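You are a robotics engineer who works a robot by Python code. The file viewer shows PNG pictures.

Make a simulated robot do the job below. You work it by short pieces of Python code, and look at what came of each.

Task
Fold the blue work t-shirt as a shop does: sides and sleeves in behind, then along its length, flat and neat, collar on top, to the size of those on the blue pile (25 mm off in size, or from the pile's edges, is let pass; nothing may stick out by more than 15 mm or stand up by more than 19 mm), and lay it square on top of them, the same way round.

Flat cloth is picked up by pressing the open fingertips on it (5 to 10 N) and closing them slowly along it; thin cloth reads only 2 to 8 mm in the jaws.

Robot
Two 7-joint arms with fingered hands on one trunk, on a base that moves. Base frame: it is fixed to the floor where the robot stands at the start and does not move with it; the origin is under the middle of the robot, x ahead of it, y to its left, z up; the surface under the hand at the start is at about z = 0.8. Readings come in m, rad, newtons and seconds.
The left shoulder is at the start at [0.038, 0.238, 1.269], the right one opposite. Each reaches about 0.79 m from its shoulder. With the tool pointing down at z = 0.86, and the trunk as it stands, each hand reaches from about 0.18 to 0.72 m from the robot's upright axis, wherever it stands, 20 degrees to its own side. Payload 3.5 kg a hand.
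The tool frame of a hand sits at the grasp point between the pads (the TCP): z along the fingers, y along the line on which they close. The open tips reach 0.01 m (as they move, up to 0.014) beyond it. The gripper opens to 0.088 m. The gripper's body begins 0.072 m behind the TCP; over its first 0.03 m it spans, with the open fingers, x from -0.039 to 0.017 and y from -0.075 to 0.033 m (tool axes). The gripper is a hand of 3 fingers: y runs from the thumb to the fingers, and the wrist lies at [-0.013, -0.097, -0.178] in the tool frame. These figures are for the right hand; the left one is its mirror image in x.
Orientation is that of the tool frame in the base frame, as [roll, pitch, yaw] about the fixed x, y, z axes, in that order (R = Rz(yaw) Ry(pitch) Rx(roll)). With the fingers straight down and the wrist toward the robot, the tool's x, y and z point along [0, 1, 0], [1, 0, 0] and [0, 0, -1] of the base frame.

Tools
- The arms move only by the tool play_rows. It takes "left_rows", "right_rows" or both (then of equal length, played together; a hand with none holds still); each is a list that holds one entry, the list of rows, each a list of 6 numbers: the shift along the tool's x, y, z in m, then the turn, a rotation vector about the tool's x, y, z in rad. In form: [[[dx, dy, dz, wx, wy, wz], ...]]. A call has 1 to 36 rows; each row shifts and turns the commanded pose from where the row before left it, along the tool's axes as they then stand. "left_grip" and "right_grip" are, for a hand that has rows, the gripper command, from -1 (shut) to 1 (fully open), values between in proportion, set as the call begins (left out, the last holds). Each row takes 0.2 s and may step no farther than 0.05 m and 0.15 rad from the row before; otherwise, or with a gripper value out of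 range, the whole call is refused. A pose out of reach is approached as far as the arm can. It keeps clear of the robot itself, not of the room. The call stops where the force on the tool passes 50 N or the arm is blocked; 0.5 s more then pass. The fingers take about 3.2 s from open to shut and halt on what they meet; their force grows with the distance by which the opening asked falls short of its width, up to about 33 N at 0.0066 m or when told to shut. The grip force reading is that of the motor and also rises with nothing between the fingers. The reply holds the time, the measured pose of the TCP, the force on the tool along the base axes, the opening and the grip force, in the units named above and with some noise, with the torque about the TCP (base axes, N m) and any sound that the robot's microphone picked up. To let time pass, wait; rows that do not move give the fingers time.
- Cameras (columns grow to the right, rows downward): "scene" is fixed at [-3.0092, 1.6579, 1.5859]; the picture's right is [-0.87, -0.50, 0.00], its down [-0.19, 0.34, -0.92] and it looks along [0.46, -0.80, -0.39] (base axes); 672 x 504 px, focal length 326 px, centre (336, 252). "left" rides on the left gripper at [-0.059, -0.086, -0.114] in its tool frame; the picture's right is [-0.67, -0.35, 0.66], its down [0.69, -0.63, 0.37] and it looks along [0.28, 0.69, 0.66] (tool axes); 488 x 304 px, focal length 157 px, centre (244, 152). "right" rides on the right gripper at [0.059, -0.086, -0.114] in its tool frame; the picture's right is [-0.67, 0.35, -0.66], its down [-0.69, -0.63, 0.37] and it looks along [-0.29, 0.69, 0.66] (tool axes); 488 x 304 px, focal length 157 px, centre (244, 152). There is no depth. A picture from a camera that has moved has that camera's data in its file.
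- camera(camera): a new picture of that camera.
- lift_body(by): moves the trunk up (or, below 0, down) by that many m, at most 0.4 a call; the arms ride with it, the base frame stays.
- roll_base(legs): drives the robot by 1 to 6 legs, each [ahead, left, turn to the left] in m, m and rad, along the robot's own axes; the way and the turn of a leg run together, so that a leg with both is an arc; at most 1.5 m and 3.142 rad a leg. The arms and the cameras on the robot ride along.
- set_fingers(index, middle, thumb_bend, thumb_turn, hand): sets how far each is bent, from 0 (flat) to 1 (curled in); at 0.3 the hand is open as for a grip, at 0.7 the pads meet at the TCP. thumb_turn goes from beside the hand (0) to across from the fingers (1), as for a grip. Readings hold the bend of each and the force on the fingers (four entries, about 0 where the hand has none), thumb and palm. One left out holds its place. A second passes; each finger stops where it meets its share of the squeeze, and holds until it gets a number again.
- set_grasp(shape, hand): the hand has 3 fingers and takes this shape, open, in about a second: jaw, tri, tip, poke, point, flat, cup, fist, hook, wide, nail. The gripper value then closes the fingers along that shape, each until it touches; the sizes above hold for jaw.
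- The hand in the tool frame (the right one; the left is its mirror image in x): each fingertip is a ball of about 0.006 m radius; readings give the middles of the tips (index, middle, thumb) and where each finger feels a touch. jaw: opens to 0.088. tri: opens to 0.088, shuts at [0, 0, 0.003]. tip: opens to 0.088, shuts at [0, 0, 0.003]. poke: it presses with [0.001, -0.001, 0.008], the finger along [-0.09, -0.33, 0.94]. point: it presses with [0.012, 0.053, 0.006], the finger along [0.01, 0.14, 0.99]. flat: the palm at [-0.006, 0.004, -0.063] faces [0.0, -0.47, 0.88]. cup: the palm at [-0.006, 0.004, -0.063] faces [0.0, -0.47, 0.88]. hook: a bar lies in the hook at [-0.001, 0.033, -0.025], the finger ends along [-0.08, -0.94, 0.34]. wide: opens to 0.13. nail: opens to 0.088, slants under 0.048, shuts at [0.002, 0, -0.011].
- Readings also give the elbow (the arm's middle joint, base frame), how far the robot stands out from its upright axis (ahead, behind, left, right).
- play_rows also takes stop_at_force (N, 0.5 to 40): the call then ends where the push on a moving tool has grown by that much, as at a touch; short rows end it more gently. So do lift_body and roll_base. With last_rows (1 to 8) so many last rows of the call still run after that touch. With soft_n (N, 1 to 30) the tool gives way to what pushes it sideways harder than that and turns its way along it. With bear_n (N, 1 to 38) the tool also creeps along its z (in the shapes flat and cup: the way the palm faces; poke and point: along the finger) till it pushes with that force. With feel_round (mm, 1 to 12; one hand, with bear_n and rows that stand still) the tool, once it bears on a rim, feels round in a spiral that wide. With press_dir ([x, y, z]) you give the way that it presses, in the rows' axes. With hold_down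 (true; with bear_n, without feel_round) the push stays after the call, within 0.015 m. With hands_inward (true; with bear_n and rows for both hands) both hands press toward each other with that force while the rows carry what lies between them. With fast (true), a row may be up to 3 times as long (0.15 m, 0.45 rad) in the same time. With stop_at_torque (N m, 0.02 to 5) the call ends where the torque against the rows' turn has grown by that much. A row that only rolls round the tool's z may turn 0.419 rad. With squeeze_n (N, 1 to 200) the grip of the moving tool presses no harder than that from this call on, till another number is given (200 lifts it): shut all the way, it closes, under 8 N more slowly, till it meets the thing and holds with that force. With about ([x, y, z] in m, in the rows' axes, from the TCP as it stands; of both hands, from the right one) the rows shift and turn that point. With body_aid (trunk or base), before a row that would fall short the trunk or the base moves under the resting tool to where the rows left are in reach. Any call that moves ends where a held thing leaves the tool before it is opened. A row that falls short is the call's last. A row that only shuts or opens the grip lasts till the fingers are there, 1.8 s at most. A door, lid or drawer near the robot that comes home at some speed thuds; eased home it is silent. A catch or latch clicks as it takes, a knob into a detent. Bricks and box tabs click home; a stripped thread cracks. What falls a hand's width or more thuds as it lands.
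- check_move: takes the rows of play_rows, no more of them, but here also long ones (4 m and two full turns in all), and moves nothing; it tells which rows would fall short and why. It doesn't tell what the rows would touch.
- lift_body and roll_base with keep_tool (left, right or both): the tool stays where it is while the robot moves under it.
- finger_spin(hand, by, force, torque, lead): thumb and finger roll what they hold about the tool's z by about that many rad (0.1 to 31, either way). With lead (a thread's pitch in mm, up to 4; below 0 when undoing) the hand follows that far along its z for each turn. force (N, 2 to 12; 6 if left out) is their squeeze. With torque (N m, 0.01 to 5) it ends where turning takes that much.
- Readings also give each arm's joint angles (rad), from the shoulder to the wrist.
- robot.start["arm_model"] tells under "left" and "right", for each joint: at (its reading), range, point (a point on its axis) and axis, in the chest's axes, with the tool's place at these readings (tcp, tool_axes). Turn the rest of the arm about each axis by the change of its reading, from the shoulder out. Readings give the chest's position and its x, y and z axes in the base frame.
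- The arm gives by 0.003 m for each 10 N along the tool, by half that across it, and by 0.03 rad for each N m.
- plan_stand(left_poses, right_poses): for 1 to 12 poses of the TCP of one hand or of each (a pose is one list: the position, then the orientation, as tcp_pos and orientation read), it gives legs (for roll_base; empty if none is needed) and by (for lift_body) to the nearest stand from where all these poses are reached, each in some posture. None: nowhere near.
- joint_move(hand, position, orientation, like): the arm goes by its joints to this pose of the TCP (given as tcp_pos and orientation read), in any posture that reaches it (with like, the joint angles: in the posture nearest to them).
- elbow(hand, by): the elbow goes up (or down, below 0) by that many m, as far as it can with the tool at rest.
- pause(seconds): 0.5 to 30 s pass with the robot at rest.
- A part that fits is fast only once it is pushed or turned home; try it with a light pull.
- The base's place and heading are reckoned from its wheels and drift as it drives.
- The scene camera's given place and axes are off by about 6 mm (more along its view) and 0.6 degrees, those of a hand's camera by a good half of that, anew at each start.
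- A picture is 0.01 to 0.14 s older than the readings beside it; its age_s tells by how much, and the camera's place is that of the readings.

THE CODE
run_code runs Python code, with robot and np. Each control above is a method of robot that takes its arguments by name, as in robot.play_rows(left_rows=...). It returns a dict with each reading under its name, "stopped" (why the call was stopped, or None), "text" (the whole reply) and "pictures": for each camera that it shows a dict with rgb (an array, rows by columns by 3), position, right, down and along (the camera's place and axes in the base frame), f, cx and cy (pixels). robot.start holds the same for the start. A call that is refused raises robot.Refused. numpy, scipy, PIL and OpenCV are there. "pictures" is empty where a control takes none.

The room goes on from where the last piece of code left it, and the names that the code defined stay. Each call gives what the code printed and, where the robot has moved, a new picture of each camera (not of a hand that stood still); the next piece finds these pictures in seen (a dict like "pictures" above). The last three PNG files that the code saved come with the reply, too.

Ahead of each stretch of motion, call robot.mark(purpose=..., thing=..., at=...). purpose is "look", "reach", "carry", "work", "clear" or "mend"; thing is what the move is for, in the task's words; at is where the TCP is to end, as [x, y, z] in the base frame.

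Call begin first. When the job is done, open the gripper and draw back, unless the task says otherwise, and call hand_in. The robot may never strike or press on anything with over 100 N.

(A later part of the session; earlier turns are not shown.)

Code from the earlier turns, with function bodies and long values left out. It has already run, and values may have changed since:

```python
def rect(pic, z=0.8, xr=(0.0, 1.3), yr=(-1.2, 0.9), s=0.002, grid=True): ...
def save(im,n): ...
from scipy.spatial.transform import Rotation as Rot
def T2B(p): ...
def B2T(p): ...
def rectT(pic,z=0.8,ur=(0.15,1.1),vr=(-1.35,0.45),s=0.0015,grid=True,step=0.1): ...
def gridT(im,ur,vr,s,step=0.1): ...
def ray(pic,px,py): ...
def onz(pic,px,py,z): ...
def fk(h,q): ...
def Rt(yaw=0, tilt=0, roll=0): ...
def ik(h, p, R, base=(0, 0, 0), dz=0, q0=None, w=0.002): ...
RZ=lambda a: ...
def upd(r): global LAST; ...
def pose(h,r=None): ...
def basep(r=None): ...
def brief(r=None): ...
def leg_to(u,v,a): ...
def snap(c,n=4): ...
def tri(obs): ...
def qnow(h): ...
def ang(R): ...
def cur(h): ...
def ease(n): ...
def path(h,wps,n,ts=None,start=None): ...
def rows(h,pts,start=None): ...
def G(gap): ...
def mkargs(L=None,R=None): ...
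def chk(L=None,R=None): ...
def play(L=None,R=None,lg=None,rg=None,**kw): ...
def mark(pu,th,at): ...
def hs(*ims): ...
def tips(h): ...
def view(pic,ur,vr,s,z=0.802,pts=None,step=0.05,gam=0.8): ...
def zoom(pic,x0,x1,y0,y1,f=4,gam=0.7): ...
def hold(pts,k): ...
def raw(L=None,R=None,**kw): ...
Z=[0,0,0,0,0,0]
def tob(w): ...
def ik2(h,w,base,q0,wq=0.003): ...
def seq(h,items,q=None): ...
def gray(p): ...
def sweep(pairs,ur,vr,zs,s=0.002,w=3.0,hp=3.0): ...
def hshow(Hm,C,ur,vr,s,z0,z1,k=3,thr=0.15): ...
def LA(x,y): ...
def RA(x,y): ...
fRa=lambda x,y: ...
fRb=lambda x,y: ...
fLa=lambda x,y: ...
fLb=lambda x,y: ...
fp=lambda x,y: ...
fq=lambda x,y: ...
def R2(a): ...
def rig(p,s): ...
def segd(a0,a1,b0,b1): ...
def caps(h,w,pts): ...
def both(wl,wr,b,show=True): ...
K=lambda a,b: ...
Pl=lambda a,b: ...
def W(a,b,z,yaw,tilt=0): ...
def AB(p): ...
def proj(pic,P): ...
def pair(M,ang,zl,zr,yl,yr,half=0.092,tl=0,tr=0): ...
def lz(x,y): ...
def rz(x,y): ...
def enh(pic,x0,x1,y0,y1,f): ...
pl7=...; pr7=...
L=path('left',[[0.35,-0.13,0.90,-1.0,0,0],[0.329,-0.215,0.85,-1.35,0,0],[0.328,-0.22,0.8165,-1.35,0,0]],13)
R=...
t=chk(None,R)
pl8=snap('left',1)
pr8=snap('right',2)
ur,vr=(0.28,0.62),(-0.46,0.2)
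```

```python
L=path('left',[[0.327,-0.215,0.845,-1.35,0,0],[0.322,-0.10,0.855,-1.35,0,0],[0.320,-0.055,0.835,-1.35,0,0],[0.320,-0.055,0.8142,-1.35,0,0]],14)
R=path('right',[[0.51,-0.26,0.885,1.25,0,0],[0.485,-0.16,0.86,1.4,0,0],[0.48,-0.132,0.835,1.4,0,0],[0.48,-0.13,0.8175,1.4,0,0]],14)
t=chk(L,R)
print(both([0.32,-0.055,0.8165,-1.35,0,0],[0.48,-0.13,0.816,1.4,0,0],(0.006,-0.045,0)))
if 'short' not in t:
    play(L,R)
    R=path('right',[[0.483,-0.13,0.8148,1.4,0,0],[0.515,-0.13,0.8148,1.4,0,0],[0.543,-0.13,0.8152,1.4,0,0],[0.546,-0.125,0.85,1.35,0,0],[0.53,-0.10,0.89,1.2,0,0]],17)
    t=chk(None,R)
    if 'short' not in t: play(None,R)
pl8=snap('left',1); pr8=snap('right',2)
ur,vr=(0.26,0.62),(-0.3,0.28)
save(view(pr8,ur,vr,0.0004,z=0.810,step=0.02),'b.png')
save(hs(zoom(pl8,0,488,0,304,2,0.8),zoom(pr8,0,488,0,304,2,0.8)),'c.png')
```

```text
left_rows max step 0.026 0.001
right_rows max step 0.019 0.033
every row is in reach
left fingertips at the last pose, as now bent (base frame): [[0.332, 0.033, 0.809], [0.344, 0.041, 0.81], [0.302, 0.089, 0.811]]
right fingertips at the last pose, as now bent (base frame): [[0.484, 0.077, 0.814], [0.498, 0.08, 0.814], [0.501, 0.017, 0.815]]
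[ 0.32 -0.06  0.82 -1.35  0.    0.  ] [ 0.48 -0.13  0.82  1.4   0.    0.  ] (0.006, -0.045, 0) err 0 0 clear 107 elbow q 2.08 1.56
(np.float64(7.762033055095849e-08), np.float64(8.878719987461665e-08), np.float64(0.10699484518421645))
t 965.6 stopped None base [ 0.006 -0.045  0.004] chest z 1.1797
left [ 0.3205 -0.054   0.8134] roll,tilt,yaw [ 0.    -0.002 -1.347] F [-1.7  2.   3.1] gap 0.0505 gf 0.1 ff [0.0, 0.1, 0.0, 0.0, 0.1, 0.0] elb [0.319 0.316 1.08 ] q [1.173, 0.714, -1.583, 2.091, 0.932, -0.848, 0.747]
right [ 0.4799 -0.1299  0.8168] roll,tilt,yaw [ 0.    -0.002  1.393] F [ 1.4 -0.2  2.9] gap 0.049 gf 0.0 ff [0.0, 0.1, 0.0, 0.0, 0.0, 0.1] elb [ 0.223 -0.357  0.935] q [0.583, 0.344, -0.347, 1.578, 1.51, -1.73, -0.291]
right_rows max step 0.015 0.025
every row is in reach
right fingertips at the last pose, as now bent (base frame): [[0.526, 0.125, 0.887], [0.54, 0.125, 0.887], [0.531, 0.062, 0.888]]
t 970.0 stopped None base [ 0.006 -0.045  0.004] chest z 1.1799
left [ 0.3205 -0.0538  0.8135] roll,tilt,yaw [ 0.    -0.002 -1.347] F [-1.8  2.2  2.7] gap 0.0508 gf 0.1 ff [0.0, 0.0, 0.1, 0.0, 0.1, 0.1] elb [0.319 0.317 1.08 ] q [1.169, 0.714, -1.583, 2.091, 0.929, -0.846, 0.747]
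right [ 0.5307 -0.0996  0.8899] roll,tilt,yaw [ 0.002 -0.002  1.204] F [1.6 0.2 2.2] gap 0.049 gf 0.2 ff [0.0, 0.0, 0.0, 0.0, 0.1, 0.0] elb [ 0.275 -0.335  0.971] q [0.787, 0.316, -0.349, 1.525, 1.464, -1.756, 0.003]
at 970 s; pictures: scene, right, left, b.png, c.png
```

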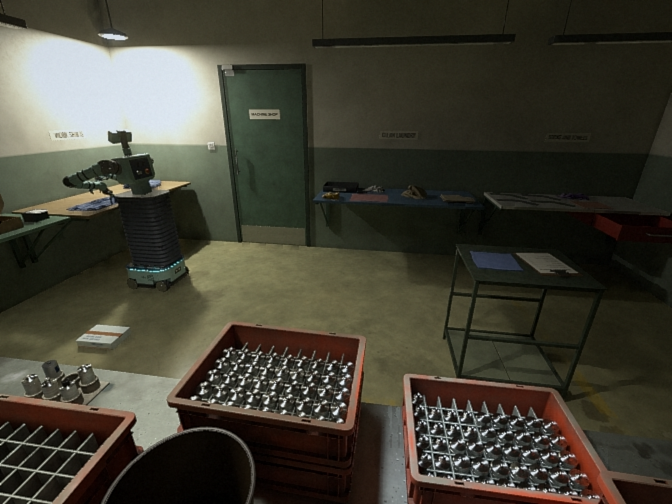

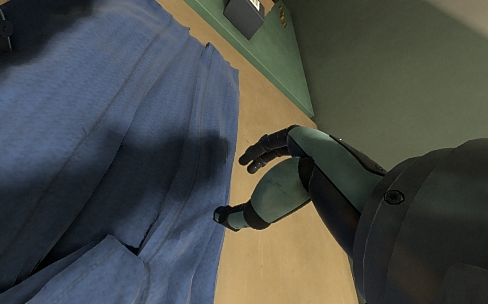

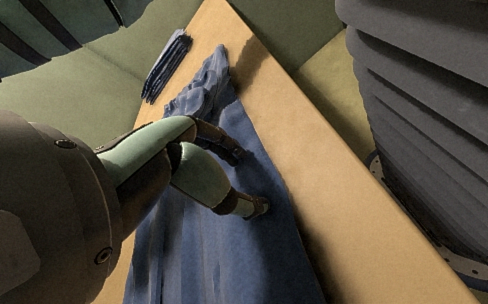

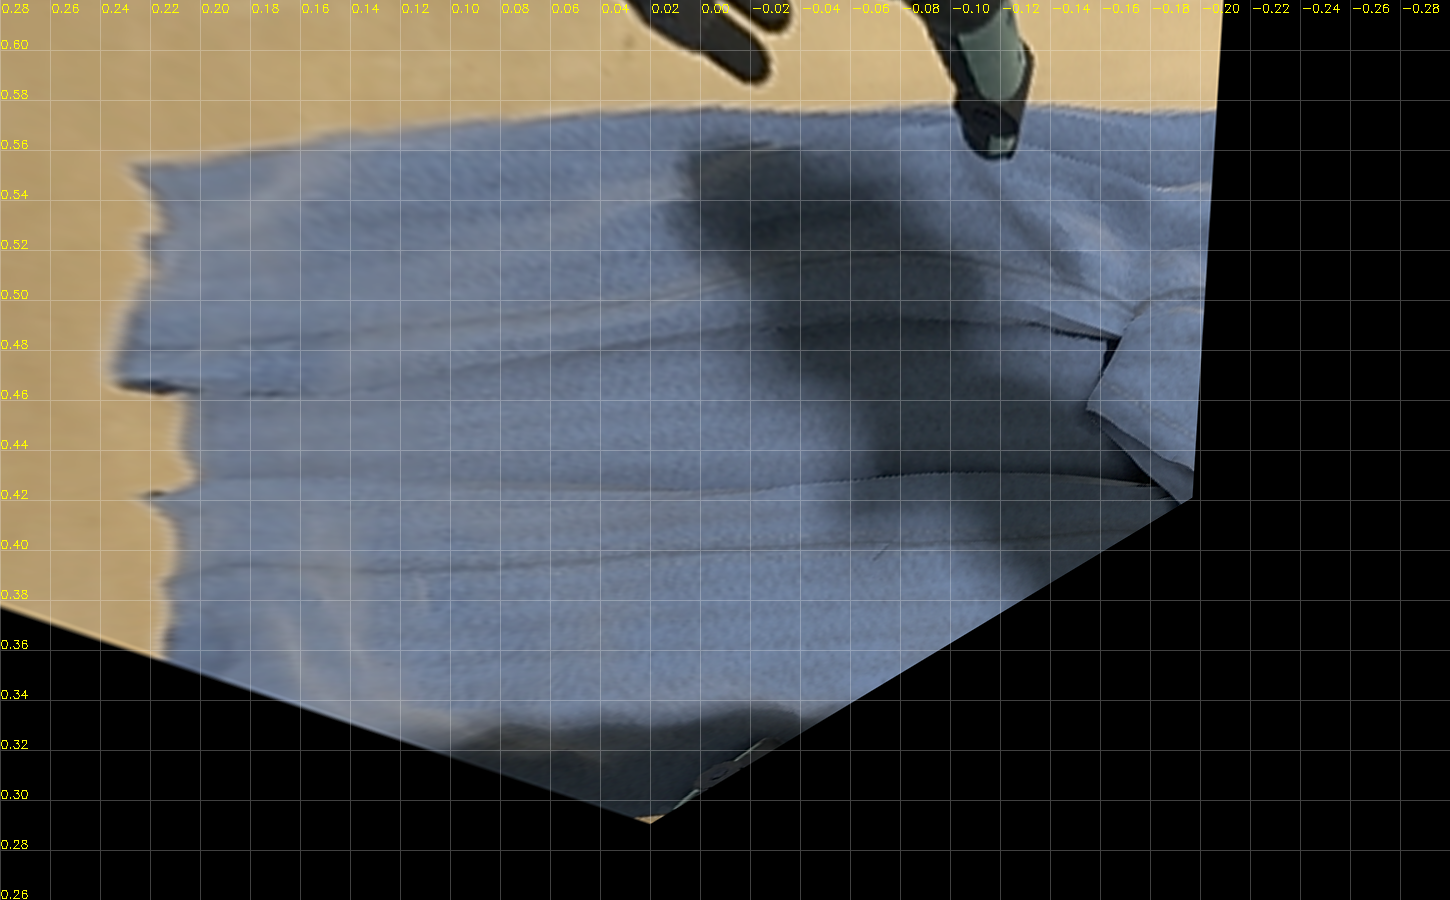

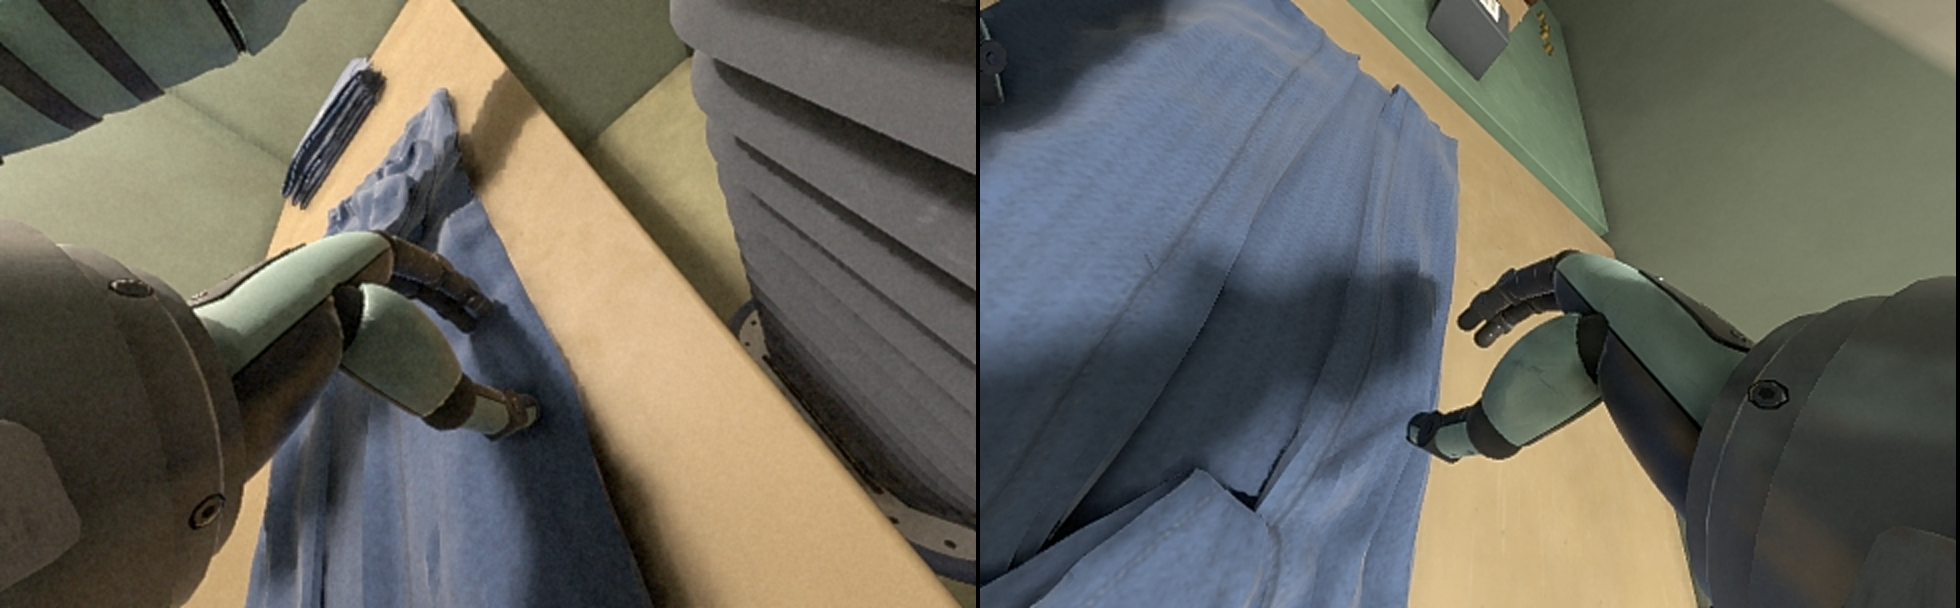

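```python
for bv in (-0.045,0.02,0.08):
    both([0.36,0.20,0.813,-1.5,0,0],[0.505,0.212,0.813,1.5,0,0],(0.006,bv,0))
for bv in (-0.045,-0.12,-0.2,-0.3):
    both([0.372,-0.385,0.83,-1.5,0,0],[0.517,-0.385,0.83,1.5,0,0],(0.006,bv,0))
for bv in (-0.045,-0.12):
    both([0.366,-0.09,1.08,-1.5,0,0],[0.511,-0.09,1.08,1.5,0,0],(0.006,bv,0))
print('swapped')
for bv in (-0.045,0.02,0.08):
    both([0.505,0.212,0.813,-1.5,0,0],[0.36,0.20,0.813,1.5,0,0],(0.006,bv,0))
for bv in (-0.045,-0.12,-0.2,-0.3):
    both([0.517,-0.385,0.83,-1.5,0,0],[0.372,-0.385,0.83,1.5,0,0],(0.006,bv,0))
```

```text
[ 0.36  0.2   0.81 -1.5   0.    0.  ] [0.5  0.21 0.81 1.5  0.   0.  ] (0.006, -0.045, 0) err 0 28 clear 55 elbow q 1.94 0.19
[ 0.36  0.2   0.81 -1.5   0.    0.  ] [0.5  0.21 0.81 1.5  0.   0.  ] (0.006, 0.02, 0) err 0 0 clear 55 elbow q 2.00 0.40
[ 0.36  0.2   0.81 -1.5   0.    0.  ] [0.5  0.21 0.81 1.5  0.   0.  ] (0.006, 0.08, 0) err 0 0 clear 55 elbow q 2.02 0.87
[ 0.37 -0.38  0.83 -1.5   0.    0.  ] [ 0.52 -0.38  0.83  1.5   0.    0.  ] (0.006, -0.045, 0) err 19 0 clear 37 elbow q 0.66 1.10
[ 0.37 -0.38  0.83 -1.5   0.    0.  ] [ 0.52 -0.38  0.83  1.5   0.    0.  ] (0.006, -0.12, 0) err 0 0 clear 51 elbow q 1.02 1.26
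[ 0.37 -0.38  0.83 -1.5   0.    0.  ] [ 0.52 -0.38  0.83  1.5   0.    0.  ] (0.006, -0.2, 0) err 0 0 clear 61 elbow q 1.41 1.35
[ 0.37 -0.38  0.83 -1.5   0.    0.  ] [ 0.52 -0.38  0.83  1.5   0.    0.  ] (0.006, -0.3, 0) err 0 0 clear 61 elbow q 1.73 1.35
[ 0.37 -0.09  1.08 -1.5   0.    0.  ] [ 0.51 -0.09  1.08  1.5   0.    0.  ] (0.006, -0.045, 0) err 0 0 clear 61 elbow q 2.03 1.53
[ 0.37 -0.09  1.08 -1.5   0.    0.  ] [ 0.51 -0.09  1.08  1.5   0.    0.  ] (0.006, -0.12, 0) err 0 0 clear 61 elbow q 2.15 1.42
swapped
[ 0.5   0.21  0.81 -1.5   0.    0.  ] [0.36 0.2  0.81 1.5  0.   0.  ] (0.006, -0.045, 0) err 0 0 clear 68 elbow q 1.30 1.13
[ 0.5   0.21  0.81 -1.5   0.    0.  ] [0.36 0.2  0.81 1.5  0.   0.  ] (0.006, 0.02, 0) err 0 0 clear 68 elbow q 1.37 1.43
[ 0.5   0.21  0.81 -1.5   0.    0.  ] [0.36 0.2  0.81 1.5  0.   0.  ] (0.006, 0.08, 0) err 0 0 clear 68 elbow q 1.39 1.63
[ 0.52 -0.38  0.83 -1.5   0.    0.  ] [ 0.37 -0.38  0.83  1.5   0.    0.  ] (0.006, -0.045, 0) err 76 0 clear 61 elbow q 0.32 1.77
[ 0.52 -0.38  0.83 -1.5   0.    0.  ] [ 0.37 -0.38  0.83  1.5   0.    0.  ] (0.006, -0.12, 0) err 34 0 clear 61 elbow q 0.19 1.91
[ 0.52 -0.38  0.83 -1.5   0.    0.  ] [ 0.37 -0.38  0.83  1.5   0.    0.  ] (0.006, -0.2, 0) err 0 0 clear 61 elbow q 0.41 1.99
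[ 0.52 -0.38  0.83 -1.5   0.    0.  ] [ 0.37 -0.38  0.83  1.5   0.    0.  ] (0.006, -0.3, 0) err 0 0 clear 61 elbow q 1.03 1.99
at 970 s; pictures: none, as the robot has not moved
```

```python
r=robot.pause(seconds=0.5) if False else None
for b in ((0.006,-0.2,0),(0.006,-0.3,0),(0.006,-0.45,0),(0.0,-0.1,-0.4),(0.0,-0.2,-0.4),(0.0,-0.3,-0.4),(0.0,-0.1,-0.7),(0.0,-0.2,-0.7)):
    both([0.545,-0.395,0.82,-1.57,0,0],[0.335,-0.39,0.82,-1.57,0,0],b)
print('pile')
for b in ((0.006,-0.78,0),(0.006,-0.78,-0.1),(0.006,-0.78,-0.2)):
    for a,z,tl in ((0.61,1.16,0.9),(0.59,1.16,0.9),(0.50,1.06,0.7),(0.33,0.87,0.3)):
        both(W(a,-0.938+0.105,z,0,tl),W(a,-0.938-0.105,z,0,tl),b)
import re
print([l for l in seen.keys()])
rr=robot.check_move(left_rows=[[[0,0,0,0,0,0]]]); print(rr.get('text','')[:1500])
```

```text
[ 0.55 -0.4   0.82 -1.57  0.    0.  ] [ 0.34 -0.39  0.82 -1.57  0.    0.  ] (0.006, -0.2, 0) err 24 0 clear 41 elbow q 0.19 2.03
[ 0.55 -0.4   0.82 -1.57  0.    0.  ] [ 0.34 -0.39  0.82 -1.57  0.    0.  ] (0.006, -0.3, 0) err 0 18 clear 31 elbow q 0.64 1.85
[ 0.55 -0.4   0.82 -1.57  0.    0.  ] [ 0.34 -0.39  0.82 -1.57  0.    0.  ] (0.006, -0.45, 0) err 0 80 clear 3 elbow q 1.07 1.66
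[ 0.55 -0.4   0.82 -1.57  0.    0.  ] [ 0.34 -0.39  0.82 -1.57  0.    0.  ] (0.0, -0.1, -0.4) err 5 0 clear 42 elbow q 0.19 1.78
[ 0.55 -0.4   0.82 -1.57  0.    0.  ] [ 0.34 -0.39  0.82 -1.57  0.    0.  ] (0.0, -0.2, -0.4) err 0 0 clear 42 elbow q 1.04 1.66
[ 0.55 -0.4   0.82 -1.57  0.    0.  ] [ 0.34 -0.39  0.82 -1.57  0.    0.  ] (0.0, -0.3, -0.4) err 0 24 clear 42 elbow q 1.36 1.55
[ 0.55 -0.4   0.82 -1.57  0.    0.  ] [ 0.34 -0.39  0.82 -1.57  0.    0.  ] (0.0, -0.1, -0.7) err 0 0 clear 42 elbow q 1.10 1.47
[ 0.55 -0.4   0.82 -1.57  0.    0.  ] [ 0.34 -0.39  0.82 -1.57  0.    0.  ] (0.0, -0.2, -0.7) err 0 0 clear 42 elbow q 1.47 1.38
pile
[ 0.74 -0.72  1.16  0.    0.9   0.  ] [ 0.77 -0.93  1.16  0.    0.9   0.  ] (0.006, -0.78, 0) err 0 0 clear 45 elbow q 1.34 1.27
[ 0.72 -0.73  1.16  0.    0.9   0.  ] [ 0.75 -0.93  1.16  0.    0.9   0.  ] (0.006, -0.78, 0) err 0 0 clear 45 elbow q 1.44 1.39
[ 0.63 -0.74  1.06  0.    0.7   0.  ] [ 0.66 -0.95  1.06  0.    0.7   0.  ] (0.006, -0.78, 0) err 0 0 clear 45 elbow q 1.76 1.77
[ 0.46 -0.77  0.87  0.    0.3   0.  ] [ 0.49 -0.98  0.87  0.    0.3   0.  ] (0.006, -0.78, 0) err 0 0 clear 45 elbow q 1.97 2.11
[ 0.74 -0.72  1.16  0.    0.9   0.  ] [ 0.77 -0.93  1.16  0.    0.9   0.  ] (0.006, -0.78, -0.1) err 0 0 clear 45 elbow q 1.48 1.10
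[ 0.72 -0.73  1.16  0.    0.9   0.  ] [ 0.75 -0.93  1.16  0.    0.9   0.  ] (0.006, -0.78, -0.1) err 0 0 clear 45 elbow q 1.57 1.24
[ 0.63 -0.74  1.06  0.    0.7   0.  ] [ 0.66 -0.95  1.06  0.    0.7   0.  ] (0.006, -0.78, -0.1) err 0 0 clear 45 elbow q 1.86 1.66
[ 0.46 -0.77  0.87  0.    0.3   0.  ] [ 0.49 -0.98  0.87  0.    0.3   0.  ] (0.006, -0.78, -0.1) err 0 0 clear 45 elbow q 2.05 2.03
[ 0.74 -0.72  1.16  0.    0.9   0.  ] [ 0.77 -0.93  1.16  0.    0.9   0.  ] (0.006, -0.78, -0.2) err 0 0 clear 45 elbow q 1.60 0.89
[ 0.72 -0.73  1.16  0.    0.9   0.  ] [ 0.75 -0.93  1.16  0.    0.9   0.  ] (0.006, -0.78, -0.2) err 0 0 clear 45 elbow q 1.69 1.06
[ 0.63 -0.74  1.06  0.    0.7   0.  ] [ 0.66 -0.95  1.06  0.    0.7   0.  ] (0.006, -0.78, -0.2) err 0 0 clear 45 elbow q 1.97 1.54
[ 0.46 -0.77  0.87  0.    0.3   0.  ] [ 0.49 -0.98  0.87  0.    0.3   0.  ] (0.006, -0.78, -0.2) err 0 0 clear 45 elbow q 2.13 1.94
['scene', 'right', 'left']
every row is in reach
left fingertips at the last pose, as now bent (base frame): [[0.332, 0.033, 0.809], [0.344, 0.041, 0.81], [0.302, 0.089, 0.811]]
at 970 s; pictures: scene
```

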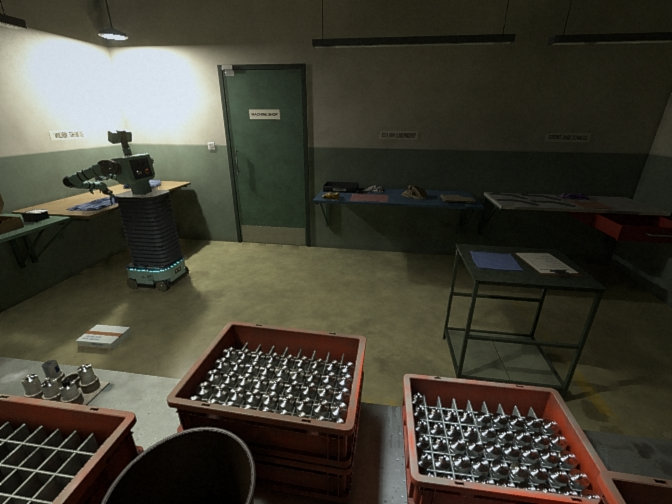

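```python
mark('reach','hem of the blue work t-shirt',[0.50,0.21,0.815])
L=path('left',[[0.322,-0.05,0.85,-1.35,0,0],[0.37,0.10,0.91,-1.4,0,0],[0.48,0.195,0.905,-1.5,0,0],[0.50,0.208,0.885,-1.5,0,0]],18)
R=path('right',[[0.525,-0.10,0.90,1.22,0,0],[0.45,-0.07,0.92,1.3,0,0],[0.385,0.06,0.91,1.45,0,0],[0.372,0.15,0.89,1.5,0,0]],18)
t=chk(L,R)
for i in (4,8,11,14,17):
    both(list(L[i]),list(R[i]),(0.006,-0.045,0))
```

```text
left_rows max step 0.035 0.024
right_rows max step 0.027 0.028
every row is in reach
left fingertips at the last pose, as now bent (base frame): [[0.404, 0.34, 0.881], [0.417, 0.346, 0.882], [0.383, 0.399, 0.883]]
right fingertips at the last pose, as now bent (base frame): [[0.281, 0.3, 0.886], [0.294, 0.304, 0.886], [0.303, 0.241, 0.887]]
[ 0.33 -0.03  0.88 -1.36  0.    0.  ] [ 0.47 -0.08  0.92  1.28  0.    0.  ] (0.006, -0.045, 0) err 0 0 clear 87 elbow q 2.22 1.78
[ 0.37  0.09  0.91 -1.4   0.    0.  ] [ 0.41 -0.02  0.92  1.38  0.    0.  ] (0.006, -0.045, 0) err 0 0 clear 26 elbow q 2.21 1.89
[ 0.42  0.15  0.91 -1.46  0.    0.  ] [0.39 0.06 0.91 1.45 0.   0.  ] (0.006, -0.045, 0) err 0 0 clear 7 elbow q 1.95 1.78
[ 0.47  0.19  0.91 -1.5   0.    0.  ] [0.37 0.12 0.9  1.48 0.   0.  ] (0.006, -0.045, 0) err 0 0 clear 49 elbow q 1.65 1.61
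[ 0.5   0.21  0.88 -1.5   0.    0.  ] [0.37 0.15 0.89 1.5  0.   0.  ] (0.006, -0.045, 0) err 0 0 clear 73 elbow q 1.47 1.48
at 970 s; pictures: scene
```

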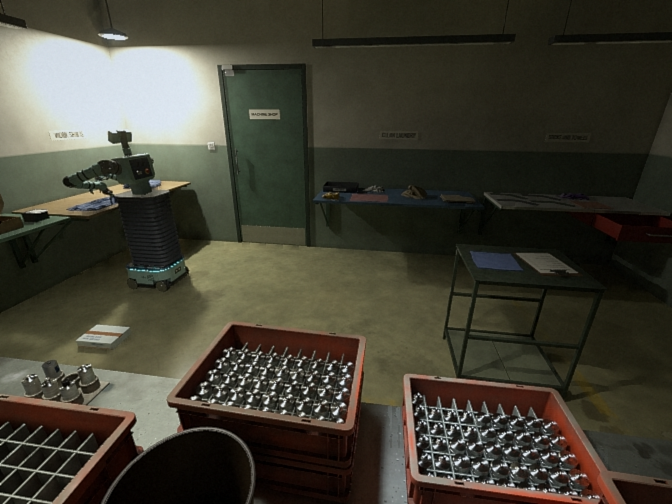

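```python
L=path('left',[[0.322,-0.045,0.85,-1.35,0,0],[0.37,0.11,0.91,-1.4,0,0],[0.48,0.20,0.905,-1.5,0,0],[0.50,0.208,0.885,-1.5,0,0]],13)
L=list(L)+[L[-1]]*7
R=path('right',[[0.47,-0.105,0.915,1.25,0,0],[0.39,-0.07,0.925,1.35,0,0],[0.372,0.06,0.915,1.45,0,0],[0.372,0.175,0.89,1.5,0,0]],20)
L=np.array(L)
t=chk(L,R)
cl=[both(list(L[i]),list(R[i]),(0.006,-0.045,0))[2] for i in (2,4,6,8,10,12,15,19)]
if 'short' not in t and min(cl)>0.035:
    play(L,R,lg=0.045,rg=0.045)
    pl8=snap('left',2); pr8=snap('right',2)
    ur,vr=(0.26,0.62),(0.0,0.30)
    save(hs(view(pl8,ur,vr,0.00035,z=0.808,step=0.02),view(pr8,ur,vr,0.00035,z=0.808,step=0.02)),'b.png')
    save(hs(zoom(pl8,0,488,0,304,2,0.8),zoom(pr8,0,488,0,304,2,0.8)),'c.png')
```

```text
left_rows max step 0.046 0.034
right_rows max step 0.031 0.029
every row is in reach
left fingertips at the last pose, as now bent (base frame): [[0.404, 0.34, 0.881], [0.417, 0.346, 0.882], [0.383, 0.399, 0.883]]
right fingertips at the last pose, as now bent (base frame): [[0.272, 0.323, 0.886], [0.285, 0.327, 0.886], [0.295, 0.264, 0.887]]
[ 0.32 -0.03  0.86 -1.35  0.    0.  ] [ 0.5  -0.1   0.91  1.23 -0.    0.  ] (0.006, -0.045, 0) err 0 0 clear 118 elbow q 2.20 1.69
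[ 0.34  0.03  0.9  -1.37  0.    0.  ] [ 0.46 -0.1   0.92  1.26  0.    0.  ] (0.006, -0.045, 0) err 0 0 clear 104 elbow q 2.27 1.84
[ 0.37  0.11  0.91 -1.4   0.    0.  ] [ 0.41 -0.09  0.92  1.31  0.    0.  ] (0.006, -0.045, 0) err 0 0 clear 113 elbow q 2.18 2.02
[ 0.42  0.17  0.91 -1.46  0.    0.  ] [ 0.39 -0.06  0.92  1.37  0.    0.  ] (0.006, -0.045, 0) err 0 0 clear 134 elbow q 1.91 2.07
[ 0.48  0.2   0.91 -1.5   0.    0.  ] [ 0.38 -0.01  0.92  1.41  0.    0.  ] (0.006, -0.045, 0) err 0 0 clear 135 elbow q 1.63 1.99
[ 0.5   0.21  0.88 -1.5   0.    0.  ] [0.37 0.05 0.92 1.45 0.   0.  ] (0.006, -0.045, 0) err 0 0 clear 118 elbow q 1.47 1.85
[ 0.5   0.21  0.88 -1.5   0.    0.  ] [0.37 0.12 0.9  1.48 0.   0.  ] (0.006, -0.045, 0) err 0 0 clear 81 elbow q 1.47 1.61
[ 0.5   0.21  0.88 -1.5   0.    0.  ] [0.37 0.18 0.89 1.5  0.   0.  ] (0.006, -0.045, 0) err 0 0 clear 63 elbow q 1.47 1.37
t 975.1 stopped None base [ 0.006 -0.045  0.004] chest z 1.1796
left [0.5011 0.2066 0.885 ] roll,tilt,yaw [-0.003 -0.002 -1.501] F [ 0.1 -0.1  1. ] gap 0.0441 gf 0.1 ff [0.1, 0.0, 0.0, 0.0, 0.0, 0.0] elb [0.266 0.418 1.176] q [1.276, 1.203, -1.47, 1.503, 2.55, -1.031, -1.026]
right [0.3711 0.1756 0.889 ] roll,tilt,yaw [ 0.    -0.002  1.504] F [ 0.6 -1.7  1.7] gap 0.0444 gf 0.0 ff [0.0, 0.0, 0.0, 0.1, 0.0, 0.1] elb [ 0.306 -0.198  1.02 ] q [1.112, -0.028, -1.0, 1.403, 1.316, -1.379, 0.288]
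at 975 s; pictures: scene, right, left, b.png, c.png
```

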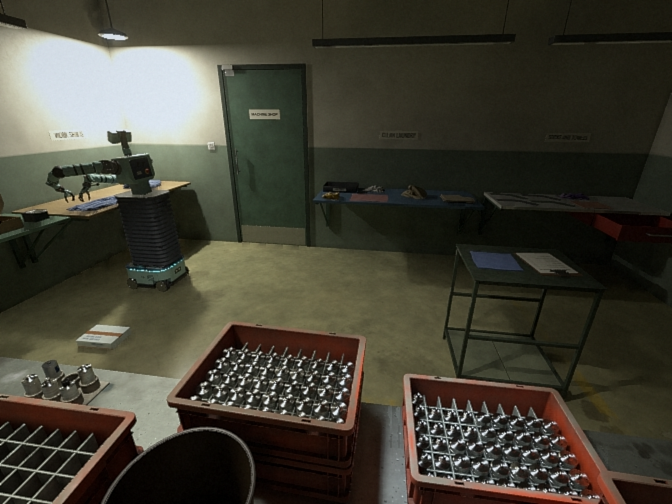

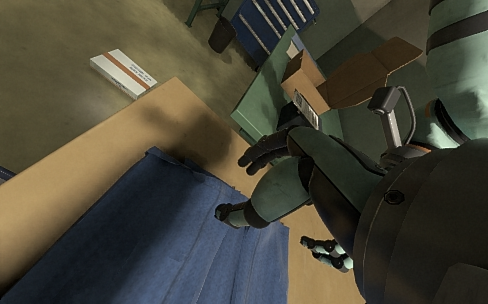

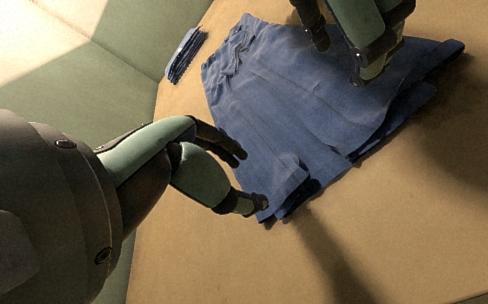

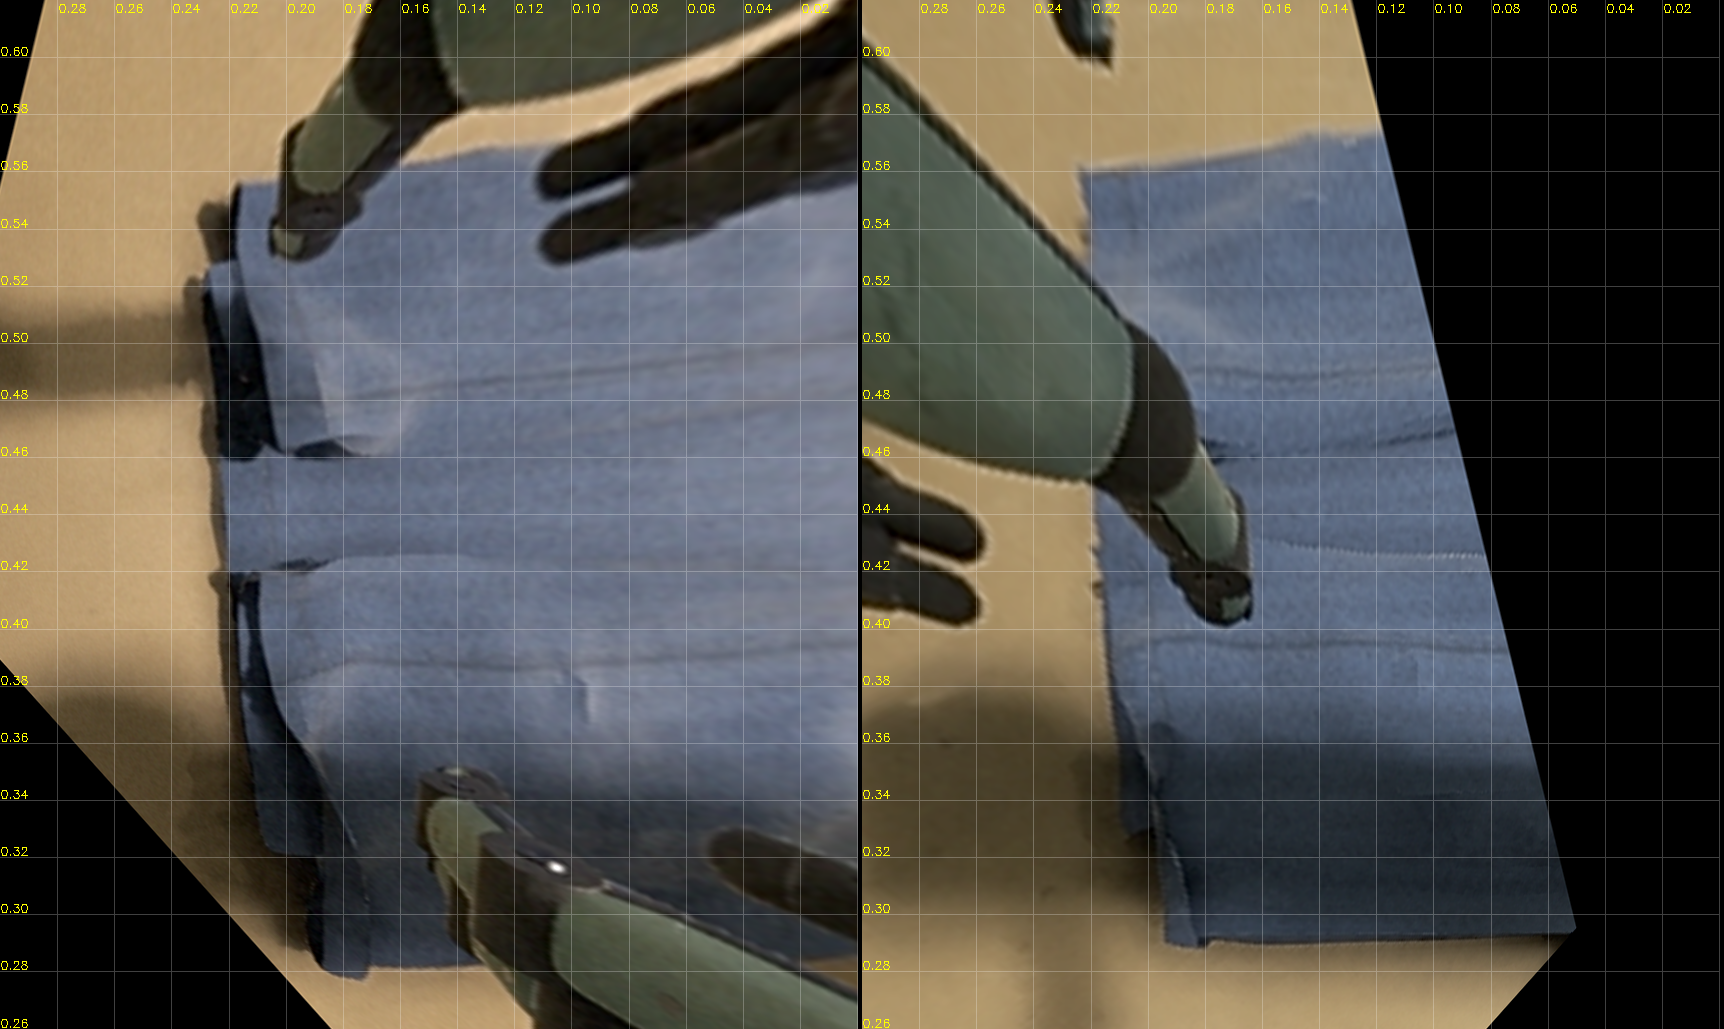

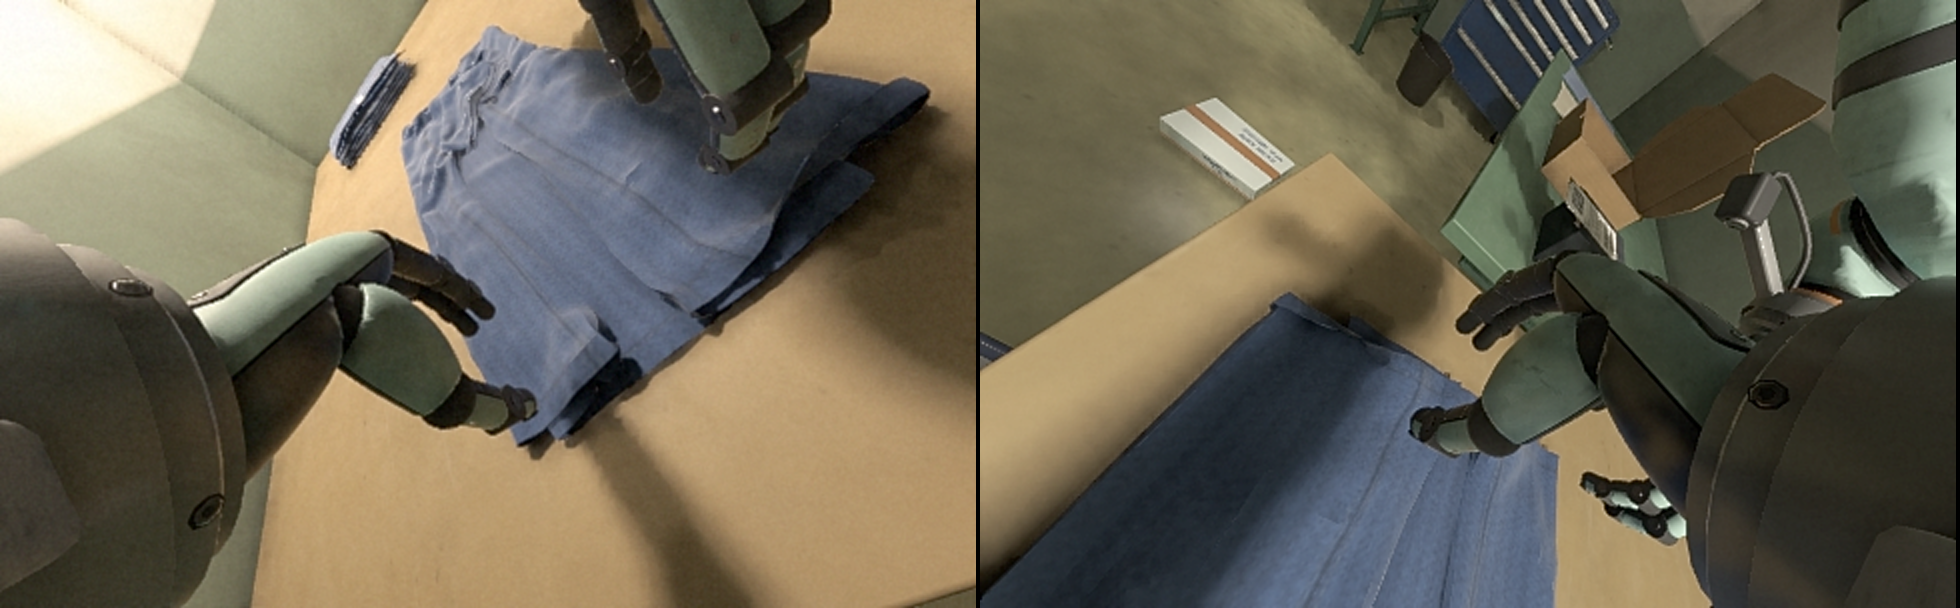

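```python
L=path('left',[[0.500,0.201,0.845,-1.52,0,0],[0.500,0.200,0.8155,-1.52,0,0]],6)
R=path('right',[[0.372,0.186,0.845,1.6,0,0],[0.372,0.186,0.8155,1.6,0,0]],6)
t=chk(L,R)
if 'short' not in t:
    play(L,R)
    rows=[[0,0,.001,0,0,0]]*2+[Z]*4
    raw(rows,rows,bear_n=6.5)
    raw([Z]*9,[Z]*9,left_grip=-1,right_grip=-1,squeeze_n=15,bear_n=6.5)
    mark('work','lower half of the blue work t-shirt',[0.50,0.03,1.0])
    L=path('left',[[0.500,0.196,0.835,-1.52,0,0],[0.501,0.17,0.875,-1.52,0,0]],5)
    R=path('right',[[0.372,0.182,0.835,1.6,0,0],[0.373,0.156,0.875,1.6,0,0]],5)
    play(L,R)
    pl8=snap('left',1); pr8=snap('right',1); ps=snap('scene',3)
    save(hs(zoom(pl8,0,488,0,304,2,0.7),zoom(pr8,0,488,0,304,2,0.7)),'c.png')
    save(zoom(ps,40,140,160,225,12,0.8),'b.png')
```

```text
left_rows max step 0.016 0.008
right_rows max step 0.017 0.036
every row is in reach
left fingertips at the last pose, as now bent (base frame): [[0.404, 0.336, 0.813], [0.417, 0.342, 0.813], [0.386, 0.39, 0.814]]
right fingertips at the last pose, as now bent (base frame): [[0.268, 0.329, 0.813], [0.281, 0.334, 0.813], [0.294, 0.278, 0.814]]
t 977.3 stopped None base [ 0.006 -0.045  0.004] chest z 1.1801
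left [0.5004 0.1997 0.8155] roll,tilt,yaw [ 0.007  0.002 -1.525] F [ 0.6 -0.   0. ] gap 0.0444 gf 0.1 ff [0.1, 0.0, 0.1, 0.0, 0.0, 0.1] elb [0.275 0.403 1.133] q [1.157, 1.079, -1.464, 1.379, 2.512, -0.958, -1.168]
right [0.3728 0.1857 0.8156] roll,tilt,yaw [-0.005  0.002  1.597] F [ 1.7 -0.9  1.5] gap 0.0444 gf 0.0 ff [0.1, 0.0, 0.0, 0.0, 0.0, 0.1] elb [ 0.316 -0.189  1.041] q [1.22, -0.026, -1.295, 1.168, 1.445, -0.965, 0.012]
t 978.6 stopped None base [ 0.006 -0.045  0.004] chest z 1.1801
left [0.5008 0.2    0.8128] roll,tilt,yaw [ 0.009  0.007 -1.525] F [-1.6  0.4  6.5] gap 0.0441 gf 0.0 ff [0.1, 0.0, 0.1, 0.0, 0.1, 0.0] elb [0.276 0.401 1.129] q [1.143, 1.068, -1.454, 1.36, 2.52, -0.965, -1.183]
right [0.3721 0.1851 0.8129] roll,tilt,yaw [-0.005  0.002  1.597] F [-0.8 -0.   7.4] gap 0.0447 gf 0.1 ff [0.1, 0.0, 0.1, 0.0, 0.0, 0.1] elb [ 0.314 -0.187  1.039] q [1.215, -0.031, -1.295, 1.155, 1.447, -0.96, 0.0]
t 983.0 stopped None base [ 0.006 -0.045  0.004] chest z 1.1801
left [0.501  0.1996 0.8129] roll,tilt,yaw [ 0.009  0.002 -1.525] F [-1.9  1.6  8. ] gap 0.0 gf 15.3 ff [0.0, 0.0, 0.1, 0.0, 0.0, 0.0] elb [0.276 0.401 1.129] q [1.147, 1.068, -1.454, 1.361, 2.512, -0.963, -1.175]
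right [0.3717 0.185  0.8139] roll,tilt,yaw [-0.007  0.002  1.597] F [ 2.3 -0.9  6.9] gap 0.0 gf 14.7 ff [0.0, 0.0, 0.0, 0.1, 0.0, 0.1] elb [ 0.315 -0.188  1.039] q [1.215, -0.03, -1.295, 1.161, 1.443, -0.962, 0.005]
Traceback (most recent call last):
  File "code234", line 12, in <module>
    play(L,R)
    ~~~~^^^^^
  File "code8", line 35, in play
    a=mkargs(L,R)
  File "code8", line 26, in mkargs
    if L is not None: a['left_rows']=[rows('left',L)]
                                      ~~~~^^^^^^^^^^
TypeError: 'list' object is not callable
at 983 s; pictures: scene, right, left
```

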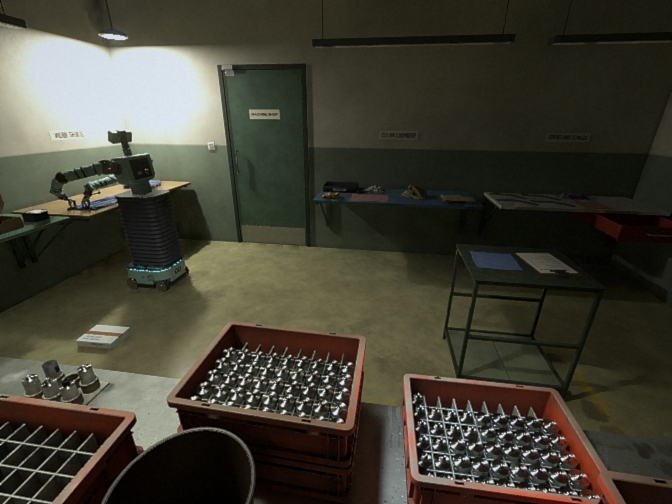

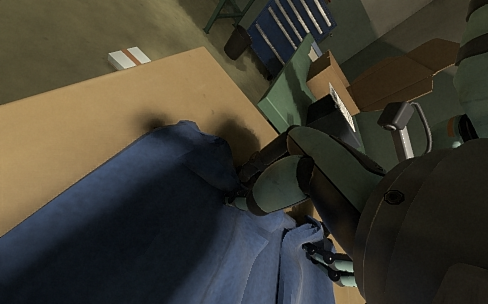

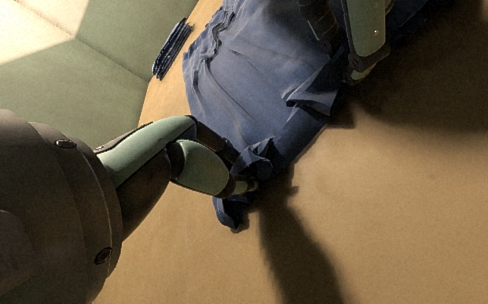

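```python
def rows(h,pts,start=None):
    if start is None: p,R=pose(h)
    else: p,R=np.array(start[:3]),Rt(*start[3:])
    out=[]
    for w in pts:
        R2=Rt(*w[3:6]); out.append([float(x) for x in np.r_[R.T@(w[:3]-p),Rot.from_matrix(R.T@R2).as_rotvec()]]); p,R=np.array(w[:3]),R2
    return out
L=path('left',[[0.500,0.196,0.835,-1.52,0,0],[0.501,0.17,0.875,-1.52,0,0]],5)
R=path('right',[[0.372,0.182,0.835,1.6,0,0],[0.373,0.156,0.875,1.6,0,0]],5)
t=chk(L,R)
if 'short' not in t:
    play(L,R)
    pl8=snap('left',1); pr8=snap('right',1); ps=snap('scene',3)
    save(hs(zoom(pl8,0,488,0,304,2,0.7),zoom(pr8,0,488,0,304,2,0.7)),'c.png')
    save(zoom(ps,40,140,160,225,12,0.8),'b.png')
```

```text
left_rows max step 0.018 0.006
right_rows max step 0.018 0.004
every row is in reach
left fingertips at the last pose, as now bent (base frame): [[0.407, 0.329, 0.869], [0.419, 0.335, 0.869], [0.405, 0.344, 0.869]]
right fingertips at the last pose, as now bent (base frame): [[0.29, 0.277, 0.871], [0.303, 0.285, 0.871], [0.301, 0.265, 0.871]]
t 984.5 stopped None base [ 0.006 -0.045  0.004] chest z 1.18
left [0.5009 0.1702 0.8718] roll,tilt,yaw [-0.002 -0.007 -1.517] F [-0.6  0.7 -0.8] gap 0.0 gf 14.6 ff [0.0, 0.0, 0.0, 0.0, 0.0, 0.1] elb [0.28  0.404 1.165] q [1.272, 1.126, -1.468, 1.52, 2.457, -0.972, -0.962]
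right [0.3743 0.1557 0.8737] roll,tilt,yaw [0.003 0.    1.597] F [ 1.6 -1.   1.5] gap 0.0 gf 15.0 ff [0.0, 0.1, 0.1, 0.1, 0.0, 0.0] elb [ 0.339 -0.225  1.066] q [1.288, 0.126, -1.251, 1.415, 1.506, -1.084, 0.171]
at 985 s; pictures: scene, right, left, c.png, b.png
```

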